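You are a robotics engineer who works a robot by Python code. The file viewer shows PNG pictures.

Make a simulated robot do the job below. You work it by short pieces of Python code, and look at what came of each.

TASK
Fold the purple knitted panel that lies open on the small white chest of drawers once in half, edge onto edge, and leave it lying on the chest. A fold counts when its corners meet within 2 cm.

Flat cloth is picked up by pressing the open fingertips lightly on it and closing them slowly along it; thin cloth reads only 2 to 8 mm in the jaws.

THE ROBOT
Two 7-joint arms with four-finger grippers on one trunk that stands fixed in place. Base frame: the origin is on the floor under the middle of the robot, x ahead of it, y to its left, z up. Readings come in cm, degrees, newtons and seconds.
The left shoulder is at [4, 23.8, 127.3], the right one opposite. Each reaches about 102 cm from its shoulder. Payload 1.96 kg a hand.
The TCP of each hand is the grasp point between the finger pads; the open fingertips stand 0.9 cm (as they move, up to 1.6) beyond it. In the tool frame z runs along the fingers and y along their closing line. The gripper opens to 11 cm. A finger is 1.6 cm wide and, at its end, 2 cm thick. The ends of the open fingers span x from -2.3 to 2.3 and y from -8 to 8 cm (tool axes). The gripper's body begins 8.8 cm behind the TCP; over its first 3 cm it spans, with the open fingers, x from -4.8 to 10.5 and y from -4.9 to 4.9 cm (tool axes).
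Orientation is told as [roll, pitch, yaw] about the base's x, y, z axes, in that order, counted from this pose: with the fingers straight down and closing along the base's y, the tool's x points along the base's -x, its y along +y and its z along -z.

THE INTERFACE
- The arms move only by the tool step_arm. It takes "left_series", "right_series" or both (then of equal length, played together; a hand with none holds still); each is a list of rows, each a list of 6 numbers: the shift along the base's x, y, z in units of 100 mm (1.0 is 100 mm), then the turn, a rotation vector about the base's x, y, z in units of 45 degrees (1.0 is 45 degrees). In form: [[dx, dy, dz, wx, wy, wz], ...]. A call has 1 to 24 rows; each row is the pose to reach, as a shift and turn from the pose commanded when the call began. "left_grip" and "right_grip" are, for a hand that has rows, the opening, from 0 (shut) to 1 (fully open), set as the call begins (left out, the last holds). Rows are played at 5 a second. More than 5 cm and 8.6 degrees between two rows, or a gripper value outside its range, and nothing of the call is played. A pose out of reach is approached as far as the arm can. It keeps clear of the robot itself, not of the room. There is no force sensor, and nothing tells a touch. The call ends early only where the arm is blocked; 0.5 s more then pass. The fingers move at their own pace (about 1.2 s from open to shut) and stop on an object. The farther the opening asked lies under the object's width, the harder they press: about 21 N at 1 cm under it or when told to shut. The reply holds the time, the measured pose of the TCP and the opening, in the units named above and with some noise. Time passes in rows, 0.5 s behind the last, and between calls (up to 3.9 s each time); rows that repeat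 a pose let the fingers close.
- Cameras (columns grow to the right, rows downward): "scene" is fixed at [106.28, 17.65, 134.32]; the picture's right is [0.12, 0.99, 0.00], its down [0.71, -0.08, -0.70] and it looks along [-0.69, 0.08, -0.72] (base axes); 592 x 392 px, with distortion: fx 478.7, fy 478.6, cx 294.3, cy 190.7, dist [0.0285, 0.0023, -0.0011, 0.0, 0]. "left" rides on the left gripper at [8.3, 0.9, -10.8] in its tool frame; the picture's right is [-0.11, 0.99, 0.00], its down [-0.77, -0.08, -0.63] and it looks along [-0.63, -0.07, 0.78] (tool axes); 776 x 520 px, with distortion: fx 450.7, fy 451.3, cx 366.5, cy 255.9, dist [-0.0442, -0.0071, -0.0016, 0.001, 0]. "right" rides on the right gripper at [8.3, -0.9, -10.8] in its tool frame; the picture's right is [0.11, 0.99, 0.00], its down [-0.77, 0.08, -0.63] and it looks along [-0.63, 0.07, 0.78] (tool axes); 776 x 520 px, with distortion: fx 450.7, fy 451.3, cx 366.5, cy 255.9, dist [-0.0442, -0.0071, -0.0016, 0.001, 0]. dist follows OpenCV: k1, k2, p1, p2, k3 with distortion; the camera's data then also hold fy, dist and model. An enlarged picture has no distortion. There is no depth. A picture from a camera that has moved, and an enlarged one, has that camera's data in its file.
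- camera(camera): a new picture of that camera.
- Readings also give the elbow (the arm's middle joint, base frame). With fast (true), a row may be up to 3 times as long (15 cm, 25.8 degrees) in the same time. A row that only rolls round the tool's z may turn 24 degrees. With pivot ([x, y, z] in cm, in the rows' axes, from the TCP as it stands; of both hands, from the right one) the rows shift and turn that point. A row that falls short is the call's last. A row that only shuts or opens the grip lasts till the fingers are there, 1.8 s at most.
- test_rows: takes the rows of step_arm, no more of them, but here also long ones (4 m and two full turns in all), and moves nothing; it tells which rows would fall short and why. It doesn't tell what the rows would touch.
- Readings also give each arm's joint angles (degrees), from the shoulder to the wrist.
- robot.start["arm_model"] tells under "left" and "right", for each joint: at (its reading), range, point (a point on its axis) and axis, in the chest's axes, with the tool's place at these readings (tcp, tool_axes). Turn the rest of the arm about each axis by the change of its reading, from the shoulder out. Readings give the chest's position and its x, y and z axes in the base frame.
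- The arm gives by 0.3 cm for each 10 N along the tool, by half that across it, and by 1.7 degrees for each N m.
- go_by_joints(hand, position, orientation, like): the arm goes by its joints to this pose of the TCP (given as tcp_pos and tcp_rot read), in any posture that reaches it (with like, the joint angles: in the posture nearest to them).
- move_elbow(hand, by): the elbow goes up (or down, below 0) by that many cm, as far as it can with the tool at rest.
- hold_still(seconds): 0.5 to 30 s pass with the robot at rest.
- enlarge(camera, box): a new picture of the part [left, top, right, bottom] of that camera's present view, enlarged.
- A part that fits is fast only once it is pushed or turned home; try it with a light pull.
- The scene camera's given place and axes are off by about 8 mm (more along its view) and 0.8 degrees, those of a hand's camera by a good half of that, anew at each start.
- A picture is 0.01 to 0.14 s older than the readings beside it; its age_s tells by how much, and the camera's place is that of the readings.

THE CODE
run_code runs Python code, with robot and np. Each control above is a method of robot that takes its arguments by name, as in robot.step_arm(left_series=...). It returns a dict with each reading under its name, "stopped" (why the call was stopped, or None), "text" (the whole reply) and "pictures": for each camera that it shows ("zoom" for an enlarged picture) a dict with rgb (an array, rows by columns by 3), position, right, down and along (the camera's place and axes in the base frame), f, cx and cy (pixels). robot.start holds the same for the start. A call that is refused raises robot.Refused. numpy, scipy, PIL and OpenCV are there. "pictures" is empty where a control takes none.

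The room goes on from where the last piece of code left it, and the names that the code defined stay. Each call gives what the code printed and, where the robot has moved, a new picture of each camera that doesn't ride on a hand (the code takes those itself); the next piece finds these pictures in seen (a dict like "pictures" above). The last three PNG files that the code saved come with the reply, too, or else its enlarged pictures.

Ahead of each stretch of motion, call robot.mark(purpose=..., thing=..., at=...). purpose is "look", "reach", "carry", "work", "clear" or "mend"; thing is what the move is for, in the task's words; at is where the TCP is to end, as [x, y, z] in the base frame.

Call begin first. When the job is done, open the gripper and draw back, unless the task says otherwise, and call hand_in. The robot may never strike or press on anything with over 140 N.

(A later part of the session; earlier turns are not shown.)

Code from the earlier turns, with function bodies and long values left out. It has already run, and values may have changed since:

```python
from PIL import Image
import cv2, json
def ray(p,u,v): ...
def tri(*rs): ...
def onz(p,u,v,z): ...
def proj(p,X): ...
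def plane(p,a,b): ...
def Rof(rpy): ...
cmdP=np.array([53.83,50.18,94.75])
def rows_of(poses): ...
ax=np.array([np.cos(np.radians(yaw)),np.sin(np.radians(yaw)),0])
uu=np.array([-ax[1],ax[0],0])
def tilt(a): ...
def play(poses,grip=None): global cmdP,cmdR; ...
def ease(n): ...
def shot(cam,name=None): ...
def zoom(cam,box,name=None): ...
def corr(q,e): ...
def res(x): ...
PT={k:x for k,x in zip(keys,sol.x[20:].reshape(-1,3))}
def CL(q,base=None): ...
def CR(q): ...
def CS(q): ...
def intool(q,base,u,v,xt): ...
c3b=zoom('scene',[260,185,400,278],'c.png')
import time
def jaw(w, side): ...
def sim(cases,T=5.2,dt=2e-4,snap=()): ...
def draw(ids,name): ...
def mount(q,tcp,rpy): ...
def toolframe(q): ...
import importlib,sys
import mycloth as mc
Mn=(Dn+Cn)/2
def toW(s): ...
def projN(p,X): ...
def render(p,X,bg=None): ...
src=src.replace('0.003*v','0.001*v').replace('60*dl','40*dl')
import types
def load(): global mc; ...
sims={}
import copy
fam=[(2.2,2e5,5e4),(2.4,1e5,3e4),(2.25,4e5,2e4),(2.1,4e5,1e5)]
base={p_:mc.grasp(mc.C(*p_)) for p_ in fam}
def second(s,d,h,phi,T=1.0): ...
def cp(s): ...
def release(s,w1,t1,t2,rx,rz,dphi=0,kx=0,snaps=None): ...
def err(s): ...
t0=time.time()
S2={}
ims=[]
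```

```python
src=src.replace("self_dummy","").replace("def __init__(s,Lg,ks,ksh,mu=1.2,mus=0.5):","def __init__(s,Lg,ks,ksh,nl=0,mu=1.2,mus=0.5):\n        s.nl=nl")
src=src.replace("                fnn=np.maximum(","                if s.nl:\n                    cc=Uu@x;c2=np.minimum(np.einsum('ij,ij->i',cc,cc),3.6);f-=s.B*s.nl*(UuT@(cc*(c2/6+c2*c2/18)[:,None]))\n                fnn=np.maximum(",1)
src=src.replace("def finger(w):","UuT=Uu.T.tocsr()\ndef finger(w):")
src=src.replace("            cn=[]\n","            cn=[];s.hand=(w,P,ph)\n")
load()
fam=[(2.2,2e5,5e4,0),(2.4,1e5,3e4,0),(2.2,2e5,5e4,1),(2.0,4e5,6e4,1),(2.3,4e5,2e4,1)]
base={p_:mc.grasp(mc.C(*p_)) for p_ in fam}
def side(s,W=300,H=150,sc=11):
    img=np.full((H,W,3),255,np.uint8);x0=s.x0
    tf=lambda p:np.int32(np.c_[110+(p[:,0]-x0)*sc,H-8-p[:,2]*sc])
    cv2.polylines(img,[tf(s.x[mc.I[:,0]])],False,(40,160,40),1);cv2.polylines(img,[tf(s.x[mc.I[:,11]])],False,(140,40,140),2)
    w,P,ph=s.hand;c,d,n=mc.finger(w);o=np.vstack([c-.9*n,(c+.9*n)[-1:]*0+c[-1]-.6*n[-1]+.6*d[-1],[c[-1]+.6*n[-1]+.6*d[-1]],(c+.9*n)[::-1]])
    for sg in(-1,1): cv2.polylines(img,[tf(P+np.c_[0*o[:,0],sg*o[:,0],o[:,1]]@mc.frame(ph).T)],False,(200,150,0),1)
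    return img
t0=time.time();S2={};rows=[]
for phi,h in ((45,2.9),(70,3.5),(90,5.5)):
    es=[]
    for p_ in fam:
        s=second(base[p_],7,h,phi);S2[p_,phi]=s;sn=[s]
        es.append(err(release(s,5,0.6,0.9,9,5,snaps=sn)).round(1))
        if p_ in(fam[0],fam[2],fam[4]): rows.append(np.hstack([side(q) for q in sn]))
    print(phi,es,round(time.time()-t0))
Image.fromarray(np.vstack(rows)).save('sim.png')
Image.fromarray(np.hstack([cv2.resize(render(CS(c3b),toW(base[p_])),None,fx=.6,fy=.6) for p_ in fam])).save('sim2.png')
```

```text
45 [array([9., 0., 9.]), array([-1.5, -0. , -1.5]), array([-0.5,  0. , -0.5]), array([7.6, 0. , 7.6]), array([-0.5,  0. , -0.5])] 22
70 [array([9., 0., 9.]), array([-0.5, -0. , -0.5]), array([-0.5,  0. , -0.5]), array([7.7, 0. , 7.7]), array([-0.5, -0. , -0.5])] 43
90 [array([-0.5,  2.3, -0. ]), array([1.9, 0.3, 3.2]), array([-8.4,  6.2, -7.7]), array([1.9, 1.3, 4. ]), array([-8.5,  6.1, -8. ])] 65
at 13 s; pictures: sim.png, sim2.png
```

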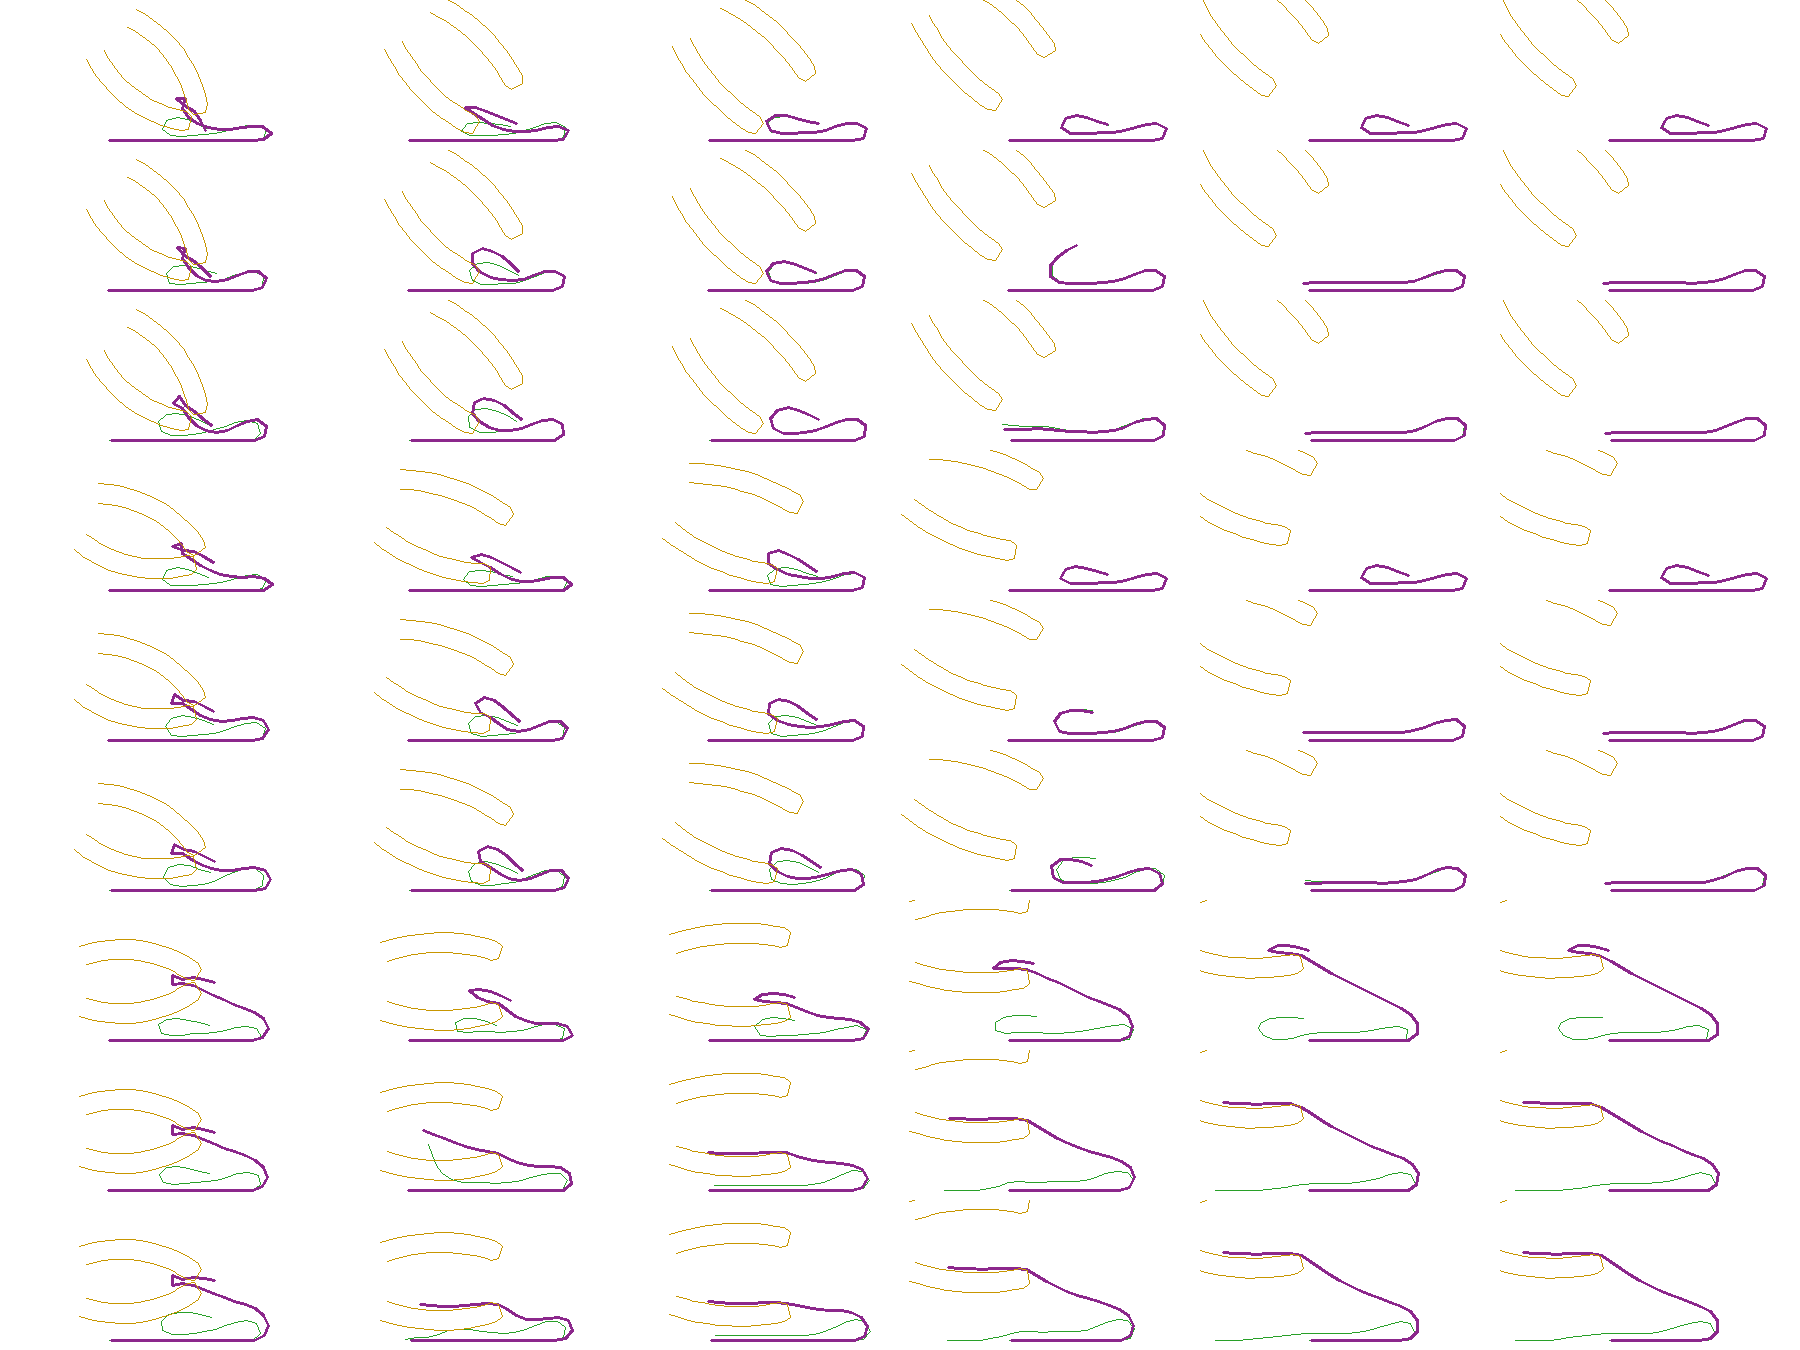

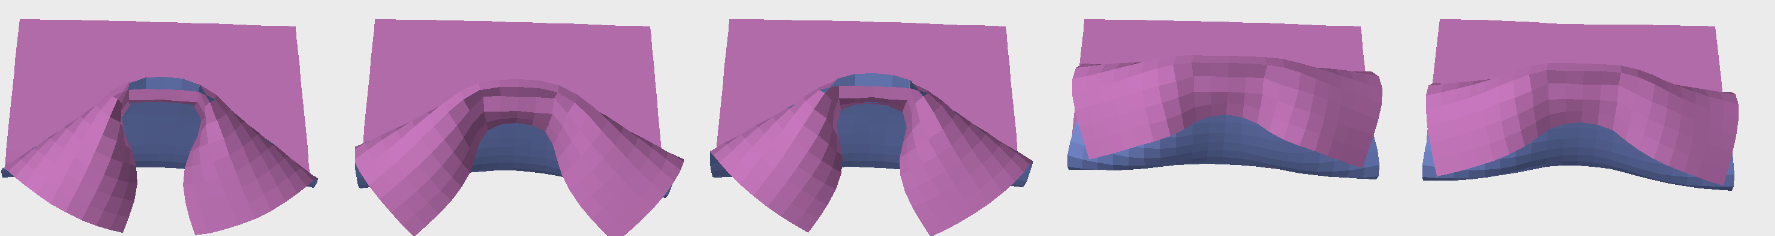

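```python
old=src[src.index("            if blk%2==0:"):src.index("            cn=[];s.hand")]
new='''            if True:
                pr=cKDTree(x).query_pairs(1.0,output_type='ndarray');pr=pr[np.abs(UV[pr[:,0]]-UV[pr[:,1]]).max(1)>2.5]
                G_=x.reshape(NX,NY,3);nr=np.cross(np.gradient(G_,axis=0),np.gradient(G_,axis=1)).reshape(-1,3);nr/=np.linalg.norm(nr,axis=1)[:,None]+1e-9
                sgn=np.where(UV[pr,0].mean(1)<20.5,1.,-1.);un=-sgn[:,None]*nr[pr[:,0]];e=x[pr[:,0]]-x[pr[:,1]];sep=(e*un).sum(1);lat=np.linalg.norm(e-sep[:,None]*un,axis=1)
                m=(sep>-0.3)&(lat<0.8)&((nr[pr[:,0]]*nr[pr[:,1]]).sum(1)<0.3);pr=pr[m];un=un[m];wt=np.clip((0.85-lat[m])/0.5,0,1);r0=0.32
'''
src=src.replace(old,new)
src=src.replace("l=np.sqrt(np.einsum('ij,ij->i',e,e))+1e-9;u=e/l[:,None];dv=v[pr","l=np.einsum('ij,ij->i',e,un);u=un;dv=v[pr").replace("fm=np.maximum(1e5*(r0-l)-50*vn,0)*(l<r0)","fm=wt*np.maximum(1e5*(r0-l)-50*vn,0)*(l<r0)")
load()
fam=[(2.4,1e5,3e4,0),(2.25,2e5,4e4,0),(2.2,2e5,5e4,1),(2.0,4e5,6e4,1),(1.8,4e5,1e5,1)]
base={p_:mc.grasp(mc.C(*p_)) for p_ in fam}
t0=time.time();S2={};rows=[]
for phi,h in ((45,2.9),(60,3.3),(60,5.0),(75,5.0)):
    es=[]
    for p_ in fam:
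        s=second(base[p_],7,h,phi);S2[p_,phi,h]=s;sn=[s]
        es.append(err(release(s,6,0.7,0.9,9,3,snaps=sn)).round(1))
        if p_ in(fam[0],fam[3]): rows.append(np.hstack([side(q) for q in sn]))
    print(phi,h,es,round(time.time()-t0))
Image.fromarray(np.vstack(rows)).save('sim.png')
```

```text
45 2.9 [array([10.2, -0. , 10.1]), array([10.1,  0. , 10.1]), array([-1.7,  0. , -1.6]), array([10.6, 14.1,  8.2]), array([16.3, 10.2, 11. ])] 27
60 3.3 [array([12.1, -0. , 12.1]), array([7.7, 0. , 7.7]), array([-1.9,  0. , -1.8]), array([ 0.7, -0.5,  0.4]), array([19.6,  4.9, 15.7])] 53
60 5.0 [array([10.2, -0. , 10.1]), array([8. , 0. , 8.1]), array([-1.8,  0. , -1.7]), array([15.3, 11.8,  5.7]), array([11.1, -0.5, 11.9])] 82
75 5.0 [array([ 9.8, -0. ,  9.7]), array([9.6, 0. , 9.6]), array([-3.3,  0. , -2.2]), array([2.6, 0.2, 2.1]), array([2.2, 0.1, 2.2])] 108
at 13 s; pictures: sim.png
```

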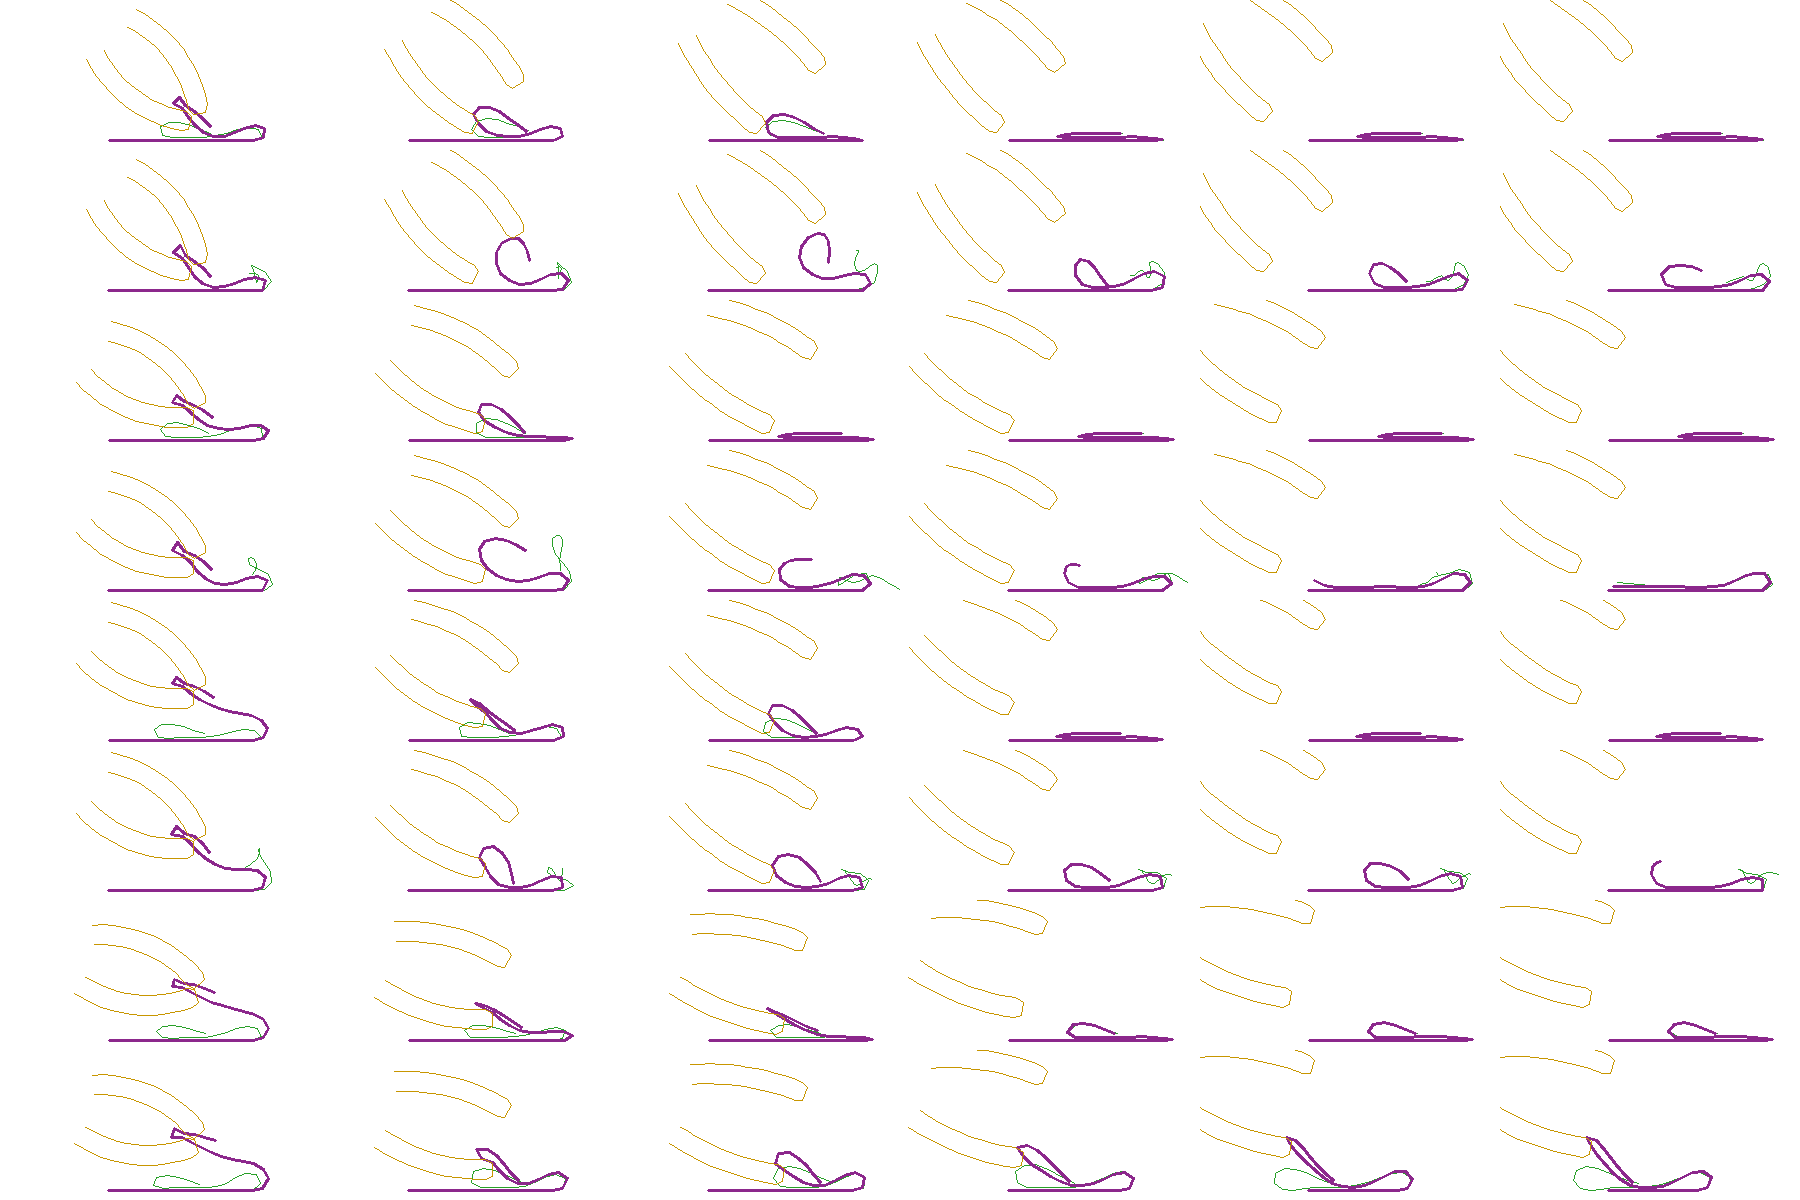

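```python
Pend=Mn-uu*7.8;Pend[2]=73.8
robot.mark(purpose='work',thing='purple knitted panel',at=list(Pend))
P0=cmdP.copy();poses=[]
for s in ease(12):
    th=np.radians(90*s)
    P=P0+(Pend-P0)*np.array([np.sin(th),np.sin(th),1-np.cos(th)])
    poses.append((P,tilt(15+45*s)))
print(robot.test_rows(left_series=rows_of(poses))['text'])
r=play(poses)
l4=shot('left','a.png');b4=zoom('right',[440,80,776,380],'b.png');c4=zoom('scene',[250,170,410,276])
def bright(q,name,sc=2):
    im=q['rgb'].astype(float);im=np.clip((im/255)**0.75*255*1.05,0,255).astype(np.uint8)
    Image.fromarray(im).resize((im.shape[1]*sc,im.shape[0]*sc),Image.LANCZOS).save(name)
bright(c4,'c.png')
```

```text
every row is in reach
t 15.8 cmd [54.25 27.53 73.8 ] got [54.18, 27.52, 73.75] [-60.1, 0.1, 81.5] w 0.3 elbow [5.2, 47.93, 90.01] stopped None
at 17 s; pictures: scene, a.png, b.png, c.png
```

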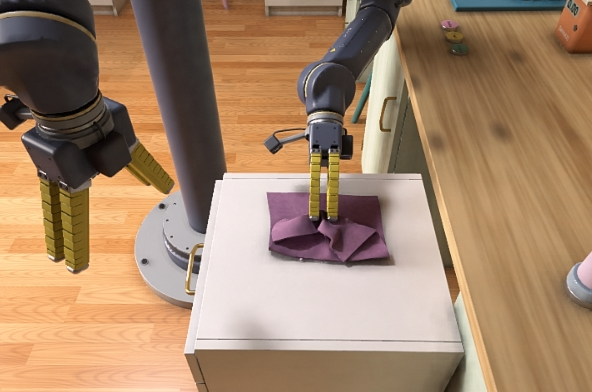

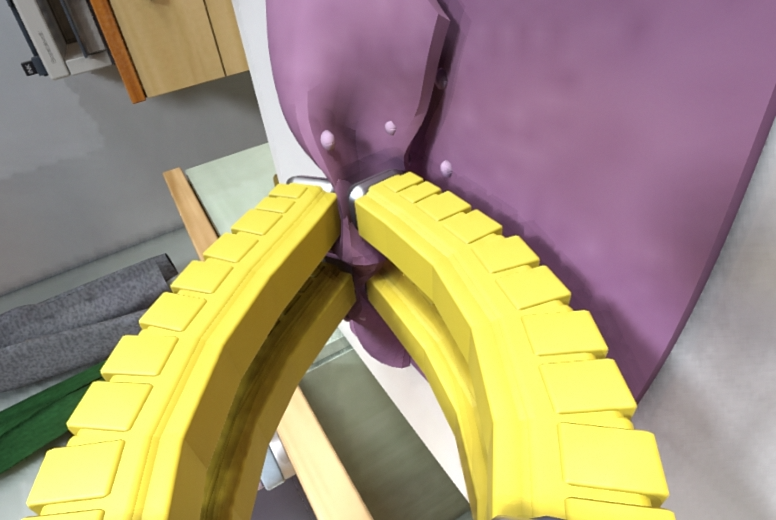

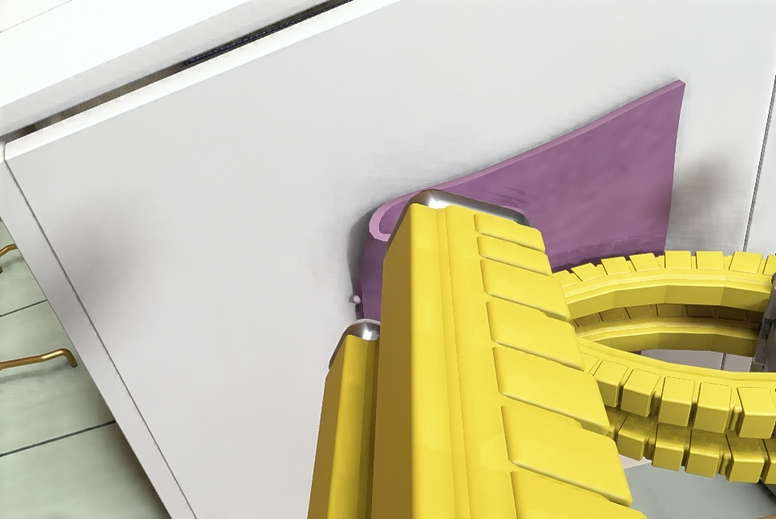

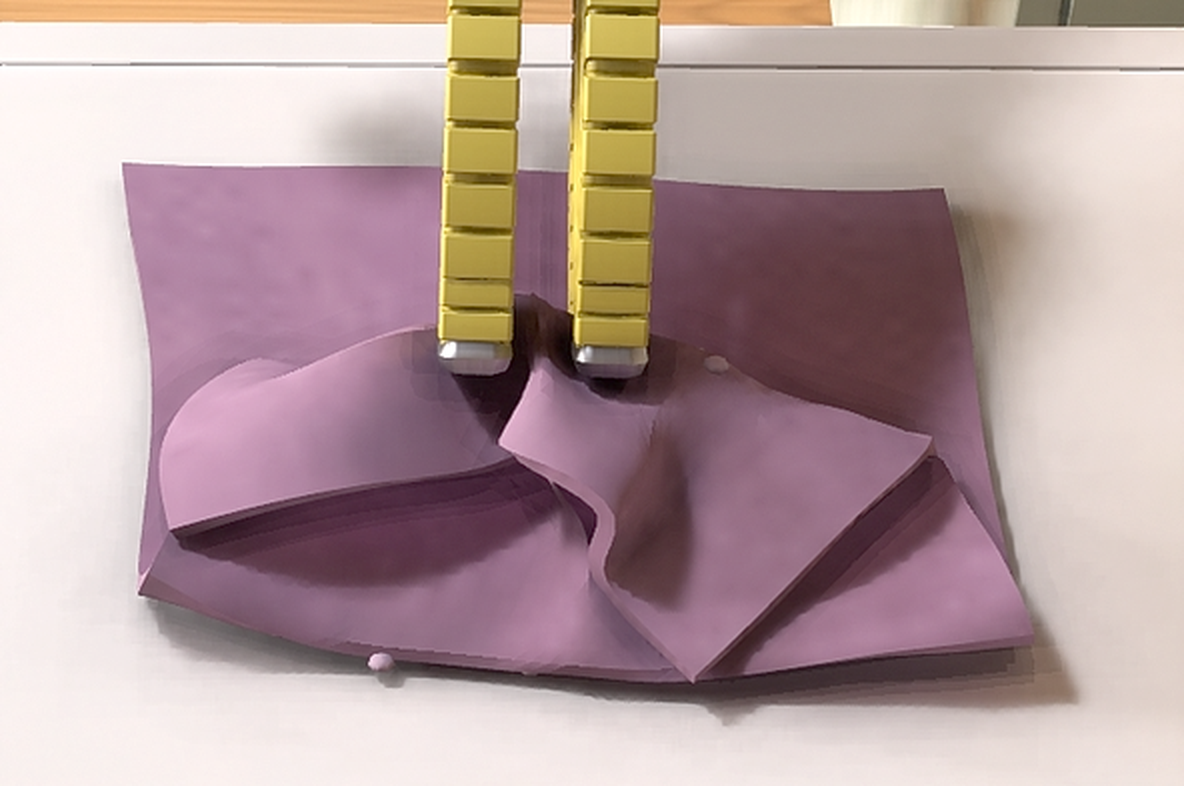

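```python
def XY(P): return np.array([-(P-Mn)@uu,(P-Mn)@ax,P[2]-70.45])
q=CS(c4)
for nm,uv,z_ in [('D',(122,163),70.5),('C',(944,189),70.5),('foldL',(140,585),71.2),('foldM',(560,665),71.2),('foldR',(1031,637),71.2),('A',(169,529),73),('B',(695,680),72.3),('creaseR',(930,437),72),('creaseL',(255,360),72),('mid edge',(500,443),73.5),('beadL',(380,663),71),('beadM',(528,672),71)]:
    print(nm,XY(onz(q,uv[0]/2,uv[1]/2,z_)))
print('bead',XY(tri(ray(q,190,331.5),ray(CR(b4),356,300))[0]), 'foldL',XY(tri(ray(q,70,292),ray(CR(b4),370,222))[0]))
M0=(PT['C']+PT['D'])/2
for k,v in PT.items(): print(k,np.array([-(v-M0)@uu,(v-M0)@ax]),end='; ')
c4b=zoom('scene',[300,205,400,271]);bright(c4b,'c.png');c4c=zoom('scene',[255,205,355,271]);bright(c4c,'b.png')
l4z=zoom('left',[240,0,560,220],'a.png')
```

```text
D [ -0.1  -10.23   0.05]
C [ 0.03 10.16  0.05]
foldL [13.5  -8.68  0.75]
foldM [15.3   0.6   0.75]
foldR [14.16 10.87  0.75]
A [13.31 -7.98  2.55]
B [16.38  3.41  1.85]
creaseR [9.25 8.95 1.55]
creaseL [ 7.53 -6.45  1.55]
mid edge [11.03 -0.81  3.05]
beadL [15.25 -3.31  0.55]
beadM [15.37 -0.09  0.55]
bead [14.85 -3.31  0.01] foldL [13.63 -8.7   0.83]
1 [25.92 -3.8 ]; 2 [23.19 -5.07]; 3 [21.65 -5.48]; 4 [21.54 -3.33]; 5 [20.77 -2.86]; 6 [24.43  1.57]; 7 [24.58  4.7 ]; 8 [24.89  5.54]; 9 [23.75  5.41]; 10 [22.62  4.98]; 12 [17.72  3.6 ]; 13 [17.33  0.22]; 14 [17.86 -1.98]; 15 [15.74 -2.09]; 16 [16.   -1.69]; 17 [15.27 -0.14]; 18 [14.35 -1.22]; 23 [10.28  1.3 ]; 24 [11.07  2.6 ]; 25 [9.07 6.68]; 26 [ 5.39 -0.67]; 27 [5.18 2.42]; 28 [ 7.43 -1.94]; 29 [ 7.66 -4.7 ]; A [29.68 -9.56]; B [29.82 10.72]; D [ -0.08 -10.2 ]; C [ 0.08 10.2 ];
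at 18 s; pictures: c.png, b.png, a.png
```

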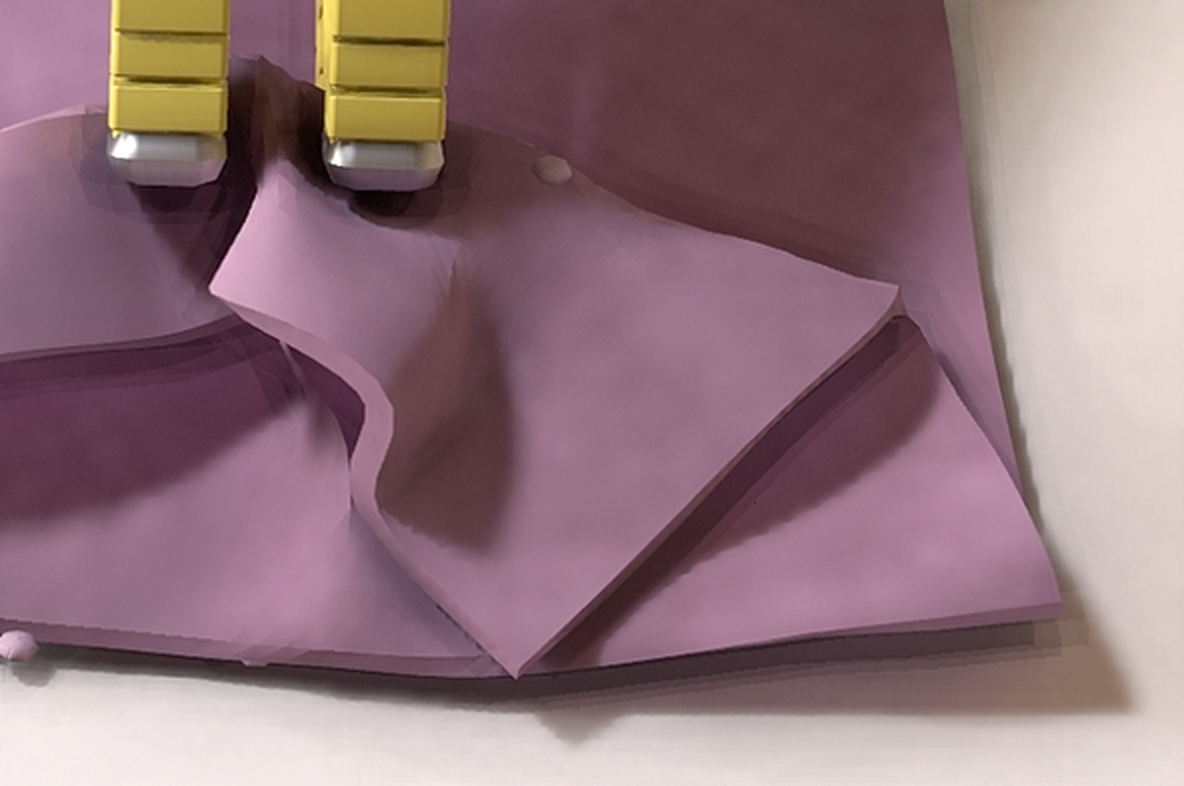

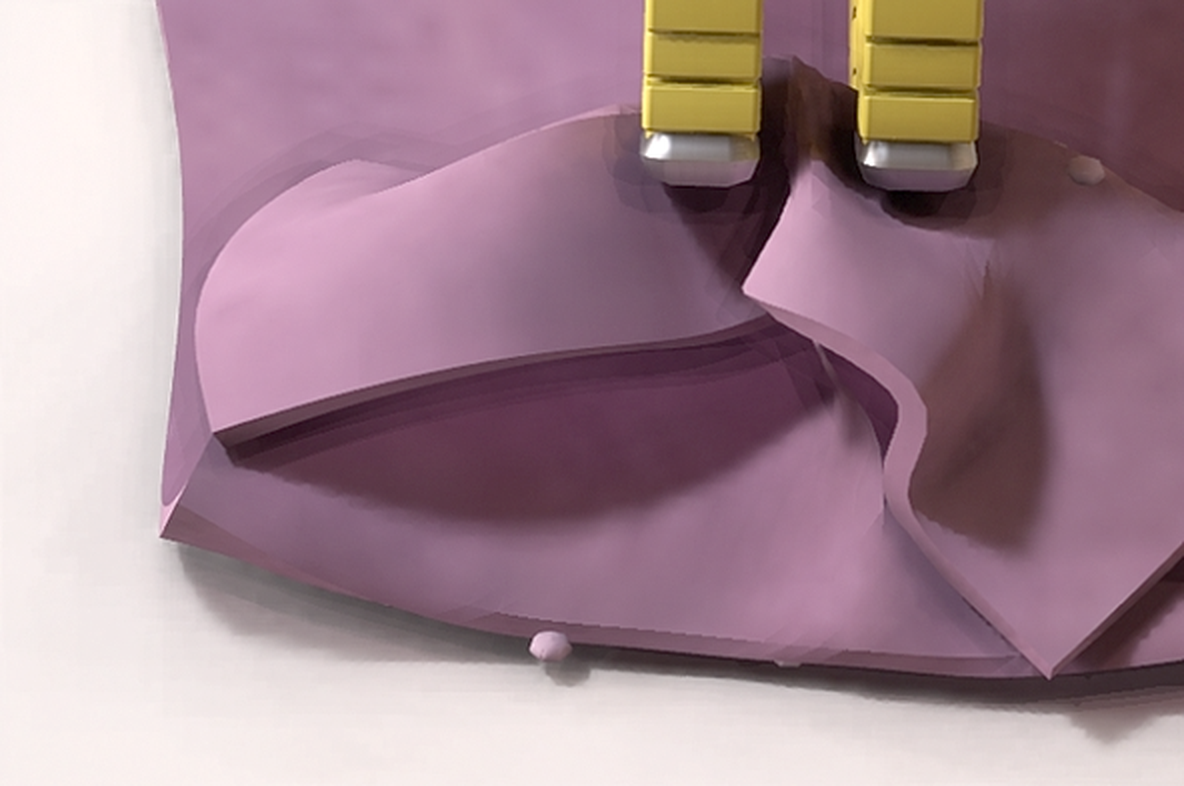

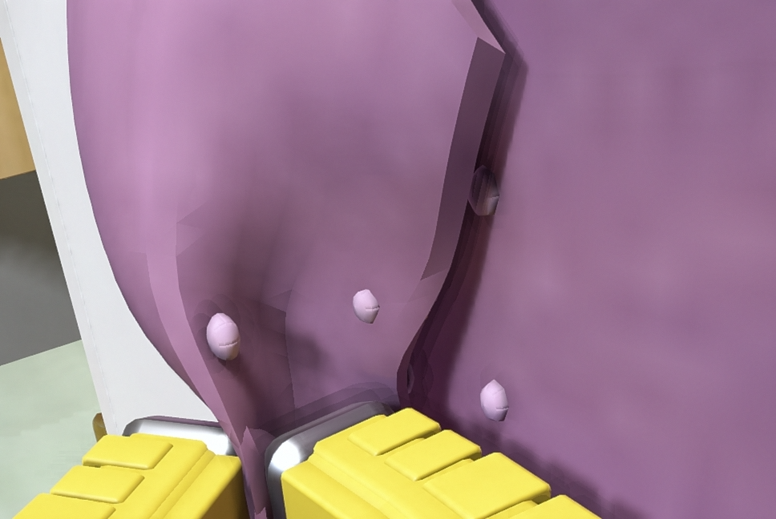

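```python
robot.mark(purpose='clear',thing='purple knitted panel',at=list(cmdP+[0,0,1.7]))
P0=cmdP.copy()
r=play([(P0+[0,0,dz],tilt(60)) for dz in (0.3,0.9,1.5,1.7)],grip=0.45)
l5=shot('left','a.png');c5=zoom('scene',[250,170,410,276]);bright(c5,'c.png')
```

```text
t 19.1 cmd [54.25 27.53 75.5 ] got [54.3, 27.41, 75.58] [-59.8, 0.1, 81.4] w 5.07 elbow [5.66, 48.52, 90.65] stopped None
at 19 s; pictures: scene, a.png, c.png
```

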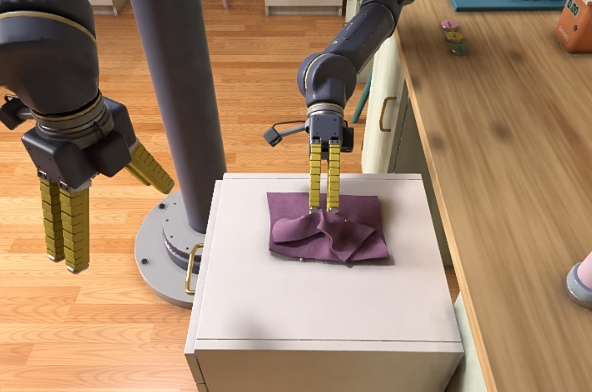

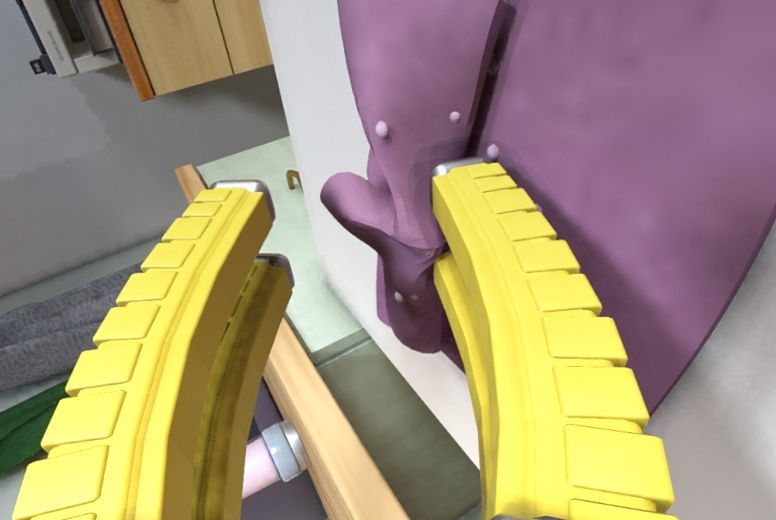

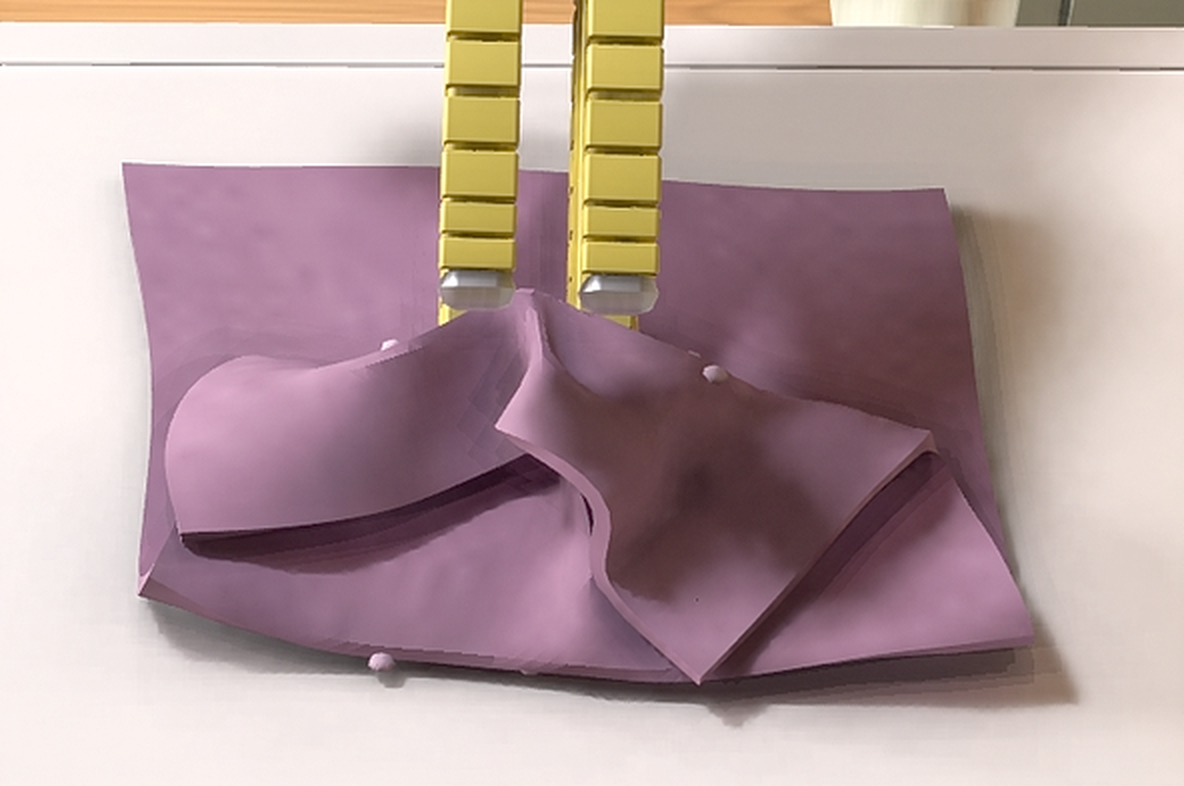

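```python
def W(X,Y,Z): return np.array([*(Mn-uu*X+ax*Y)[:2],70.45+Z])
Pe=W(5.0,0.5,9.5)
robot.mark(purpose='clear',thing='purple knitted panel',at=list(Pe))
P0=cmdP.copy();P1=W(3.0,0,5.3);P2=W(3.0,0,7.5)
poses=[((1-s)**3*P0+3*s*(1-s)**2*P1+3*s*s*(1-s)*P2+s**3*Pe,tilt(60-35*s**1.5)) for s in ease(9)]
r=play(poses)
print(r['left_joint angles'])
l6=shot('left','a.png');c6=zoom('scene',[250,170,410,276]);bright(c6,'c.png')
```

```text
t 21.3 cmd [51.56 28.44 79.95] got [51.52, 28.43, 79.95] [-25.0, 0.1, 81.6] w 5.07 elbow [16.25, 51.95, 95.29] stopped None
[16.2, 42.0, -34.3, 118.2, 60.8, -99.1, 155.9]
at 21 s; pictures: scene, a.png, c.png
```

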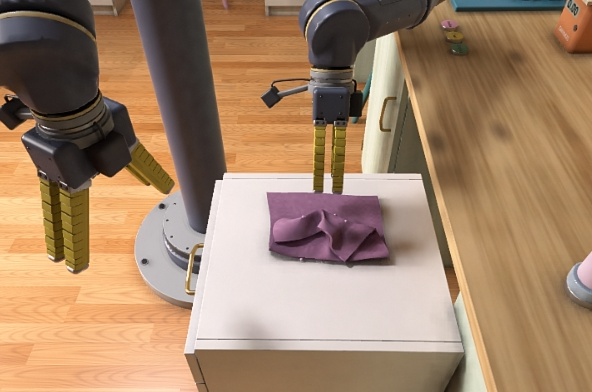

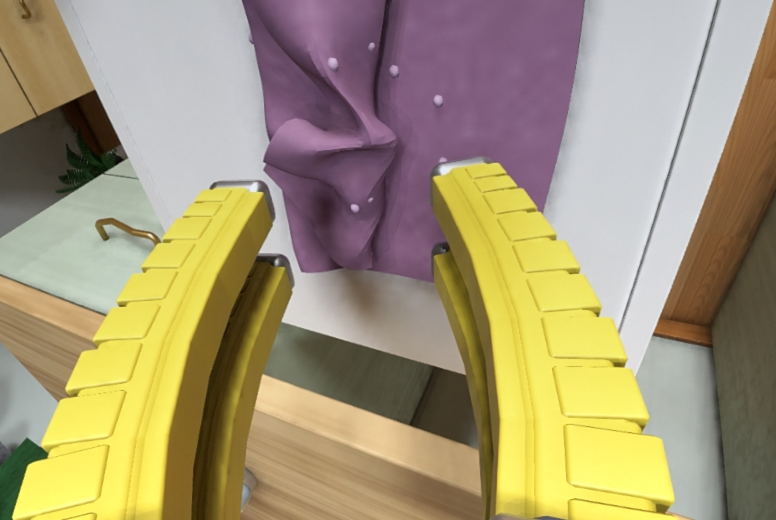

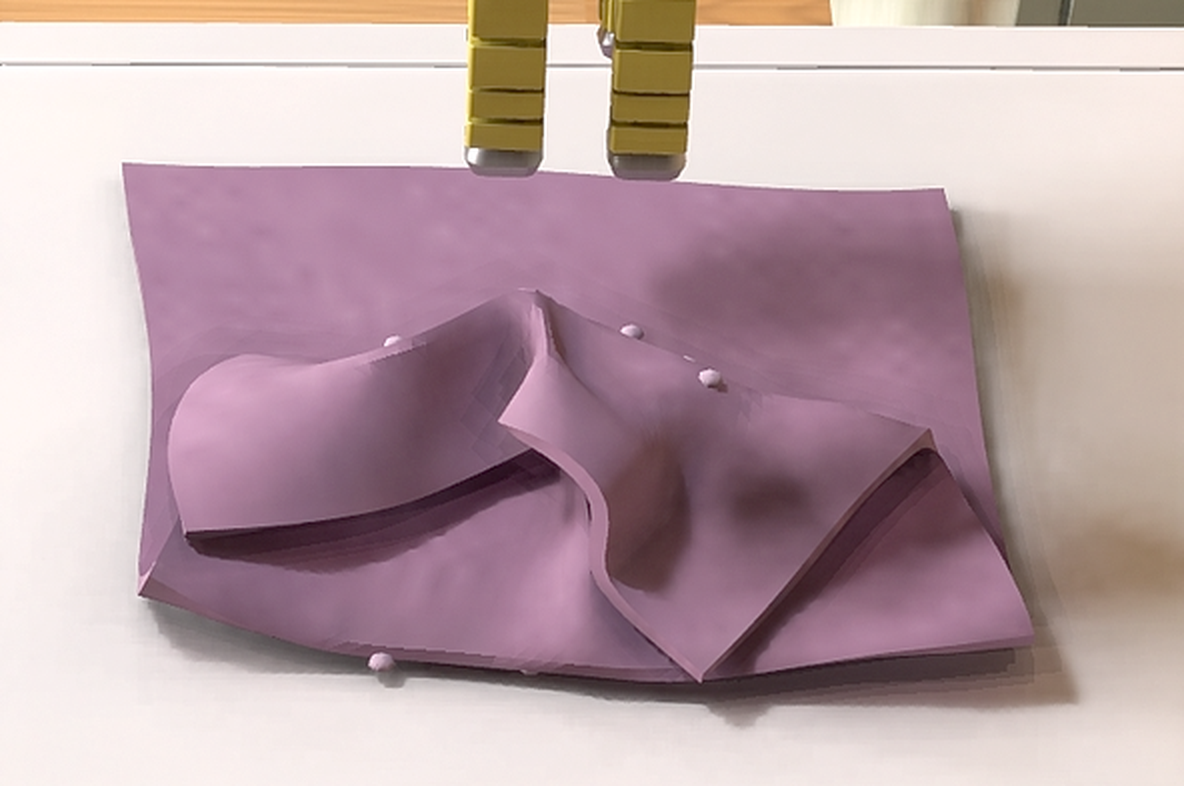

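```python
l6z=zoom('left',[200,90,470,290]);bright(l6z,'a.png')
l6y=zoom('left',[200,0,470,180]);bright(l6y,'b.png')
r6=zoom('right',[570,120,720,300]);bright(r6,'c.png',1)
```

```text
at 21 s; pictures: a.png, b.png, c.png
```

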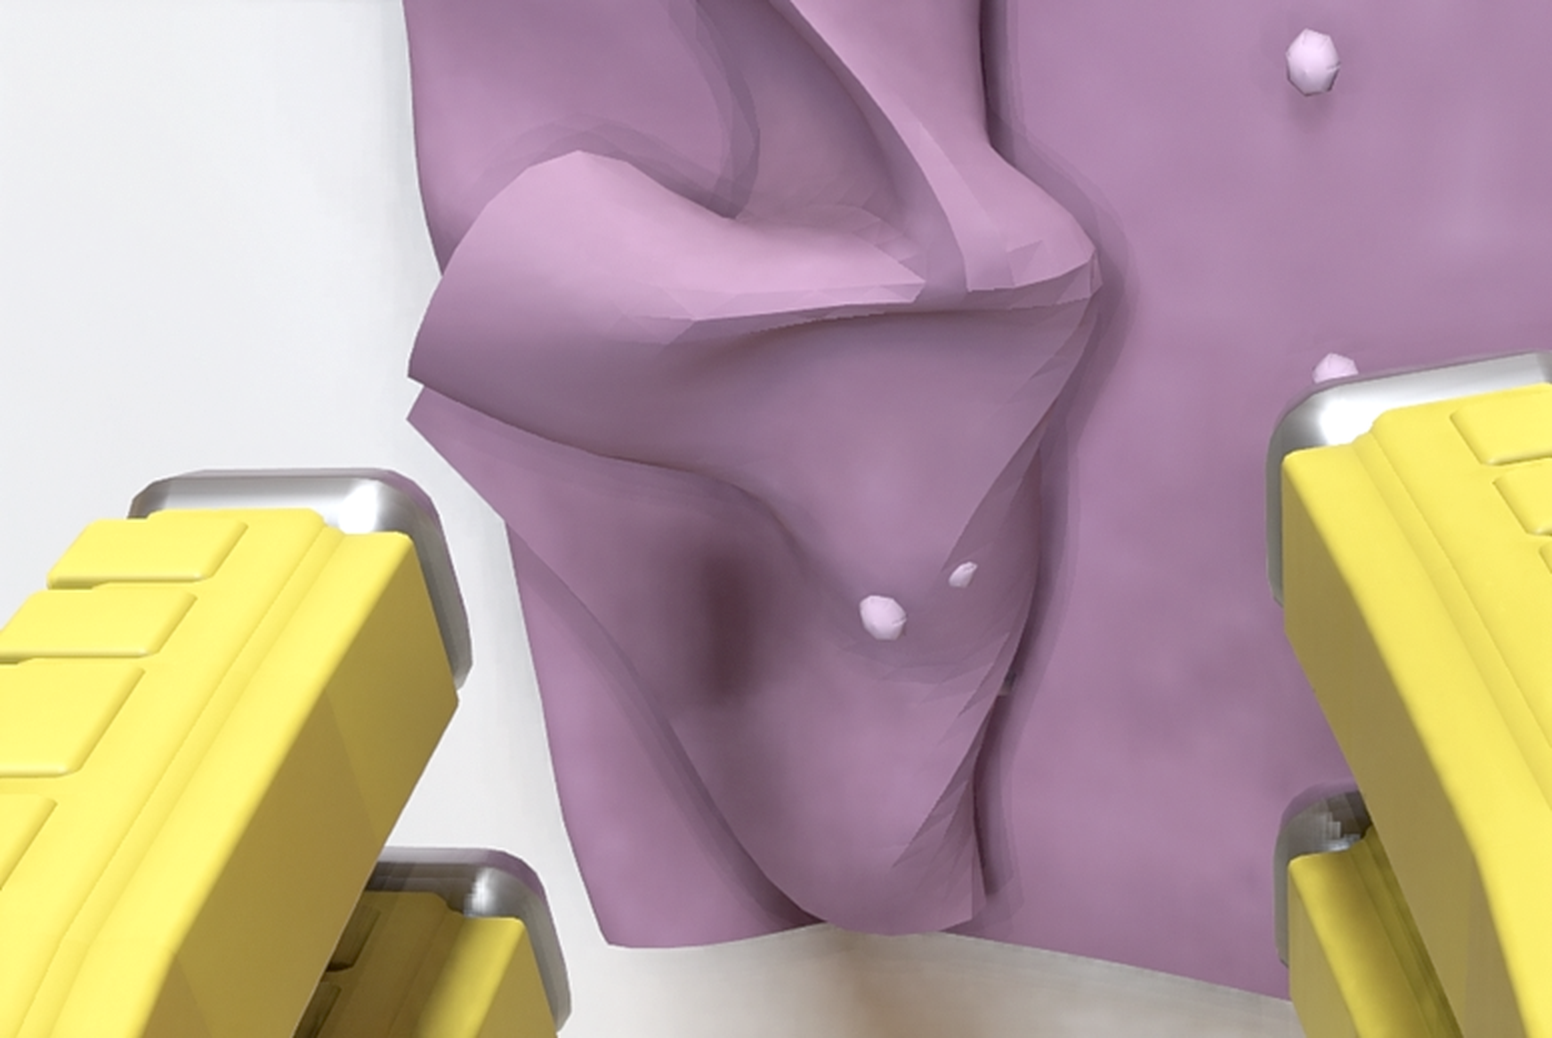

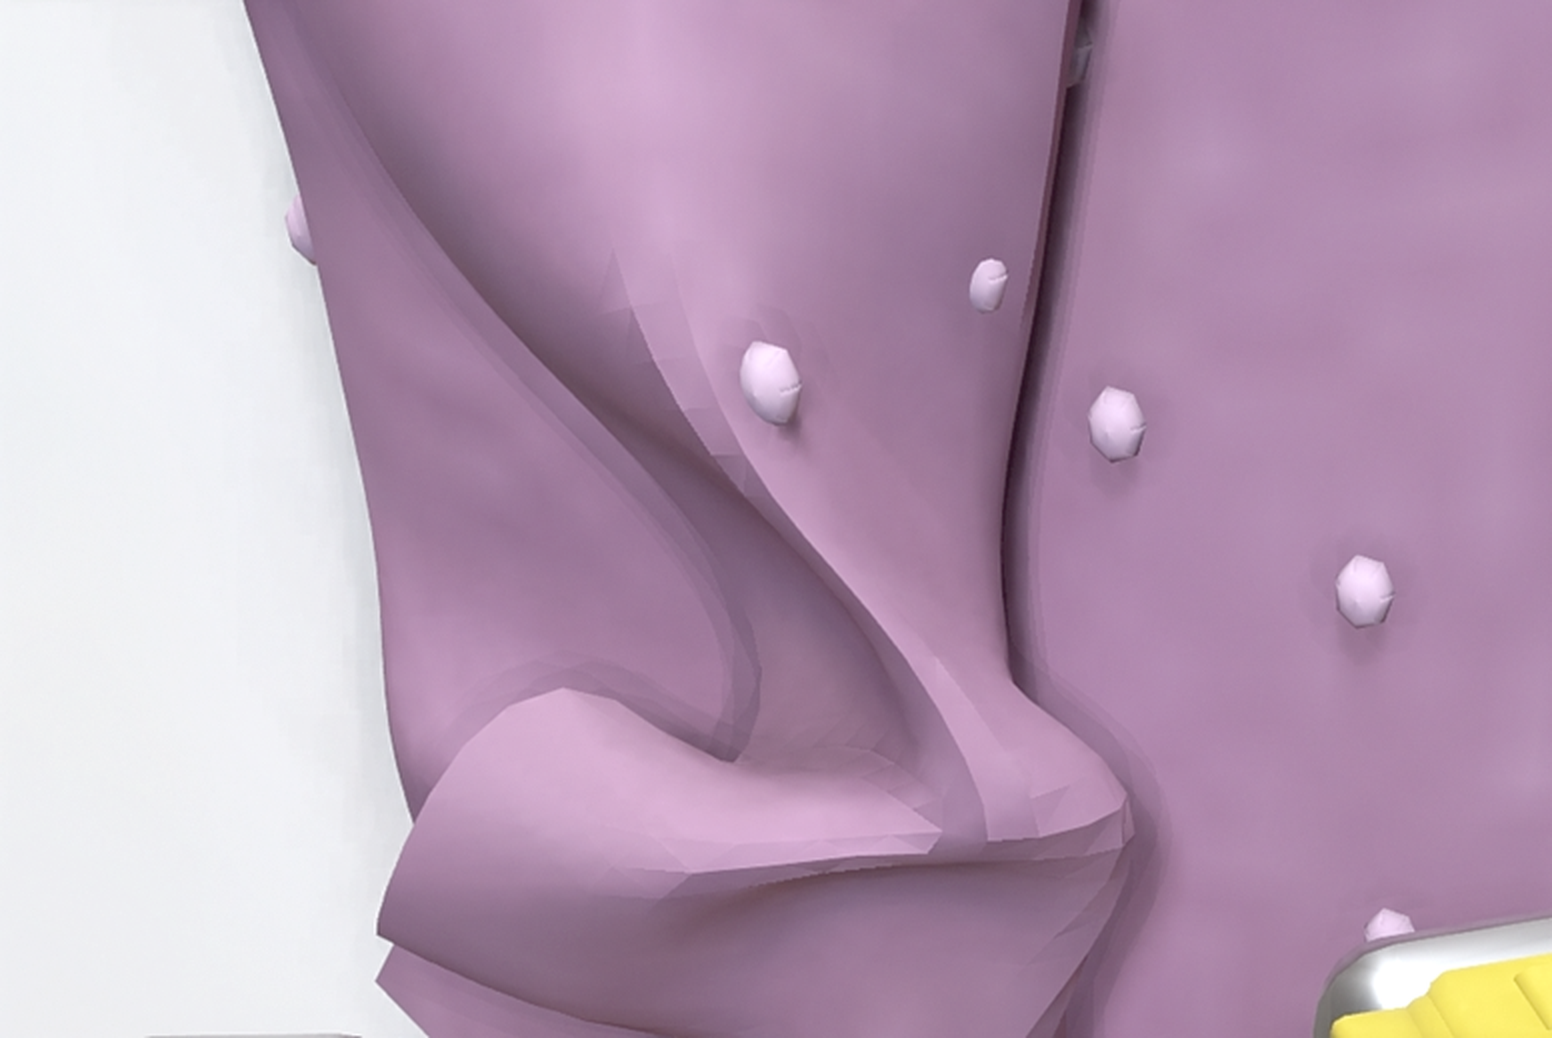

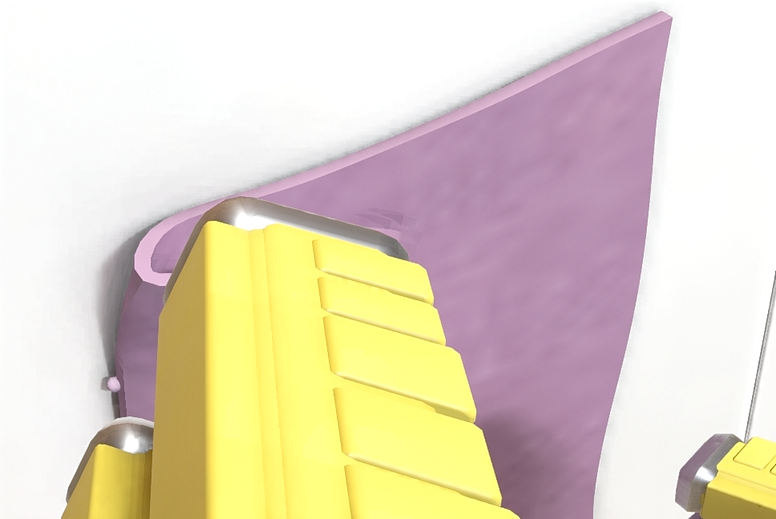

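```python
qs=CS(c6);ql=CL(l6z,l6);qy=CL(l6y,l6)
def T2(a,b,qa=None,qb=None):
    X,e=tri(ray(qa or qs,a[0]/2,a[1]/2),ray(qb or ql,b[0]/2,b[1]/2));return XY(X),e[0]
for nm,a_,b_ in [('B',(700,679),(408,419)),('pleat apex',(500,421),(580,151)),('crest',(535,290),(1098,270)),('bead8',(710,378),(882,618)),('foldR',(1031,637),(608,943)),('creaseR',(930,430),(975,920)),('bead23',(631,331),(1335,372))]:
    print(nm,*T2(a_,b_))
print('bead1',*T2((392,342),(770,382),qb=qy),'beadL',*T2((381,662),(303,228),qb=qy))
def curve(pts,n=60):
    pts=np.array(pts,float);d=np.r_[0,np.cumsum(np.linalg.norm(np.diff(pts,axis=0),axis=1))];t=np.linspace(0,d[-1],n)
    return np.c_[np.interp(t,d,pts[:,0]),np.interp(t,d,pts[:,1])]
def match(A,Bc,qa=None,qb=None):
    for b_ in Bc:
        rs=[T2(a_,b_,qa,qb) for a_ in curve(A)];i=int(np.argmin([r_[1] for r_ in rs]));print('  ',b_,rs[i],i)
print('side edge');match([(700,679),(745,628),(800,565),(840,510),(880,468),(930,430)],[(470,487),(550,575),(630,675),(700,790),(770,895),(860,933)])
print('AB edge');match([(500,421),(545,441),(590,475),(607,510),(607,570),(640,620),(700,679)],[(500,190),(440,278),(409,376)])
print('A edge');match([(186,532),(300,522),(400,500),(480,468),(540,447)],[(400,195),(480,300),(580,400),(690,520),(735,640)],qb=qy)
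print('fold');match([(140,590),(260,630),(381,655),(530,668),(700,675),(850,660),(1031,637)],[(410,100),(435,240),(512,560),(545,720),(570,840)])
```

```text
B [15.64  3.68  0.94] 0.08
pleat apex [10.69 -0.81  3.41] 0.01
crest [6.23 0.03 2.83] 0.07
bead8 [8.74 3.94 2.82] 0.04
foldR [14.43 10.89  1.27] 0.15
creaseR [8.9  9.02 1.42] 0.04
bead23 [5.05 2.32 0.09] 0.03
bead1 [ 8.46 -3.22  3.4 ] 0.05 beadL [14.89 -3.28  0.09] 0.02
side edge
   (470, 487) (array([14.8 ,  4.37,  1.18]), 0.02) 9
   (550, 575) (array([13.78,  5.22,  1.42]), 0.02) 19
   (630, 675) (array([12.69,  6.11,  1.8 ]), 0.02) 30
   (700, 790) (array([11.62,  7.06,  2.4 ]), 0.02) 42
   (770, 895) (array([10.69,  8.08,  2.77]), 0.01) 53
   (860, 933) (array([9.84, 8.71, 2.39]), 0.01) 58
AB edge
   (500, 190) (array([11.24, -0.6 ,  3.9 ]), 0.01) 2
   (440, 278) (array([11.87,  0.11,  4.21]), 0.01) 8
   (409, 376) (array([15.23,  3.06,  1.18]), 0.0) 53
A edge
   (400, 195) (array([12.26, -4.02,  2.06]), 0.01) 27
   (480, 300) (array([11.86, -3.22,  1.88]), 0.01) 33
   (580, 400) (array([11.28, -2.43,  1.63]), 0.03) 39
   (690, 520) (array([10.56, -1.43,  1.43]), 0.01) 47
   (735, 640) (array([10.22, -0.51,  1.59]), 0.02) 54
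fold
   (410, 100) (array([15.04,  0.28,  0.26]), 0.02) 27
   (435, 240) (array([15.13,  1.89,  0.32]), 0.04) 32
   (512, 560) (array([14.99,  5.83,  0.56]), 0.06) 44
   (545, 720) (array([14.84,  7.84,  0.89]), 0.01) 50
   (570, 840) (array([14.7 ,  9.47,  1.16]), 0.03) 55
at 21 s; pictures: none, as the robot has not moved
```

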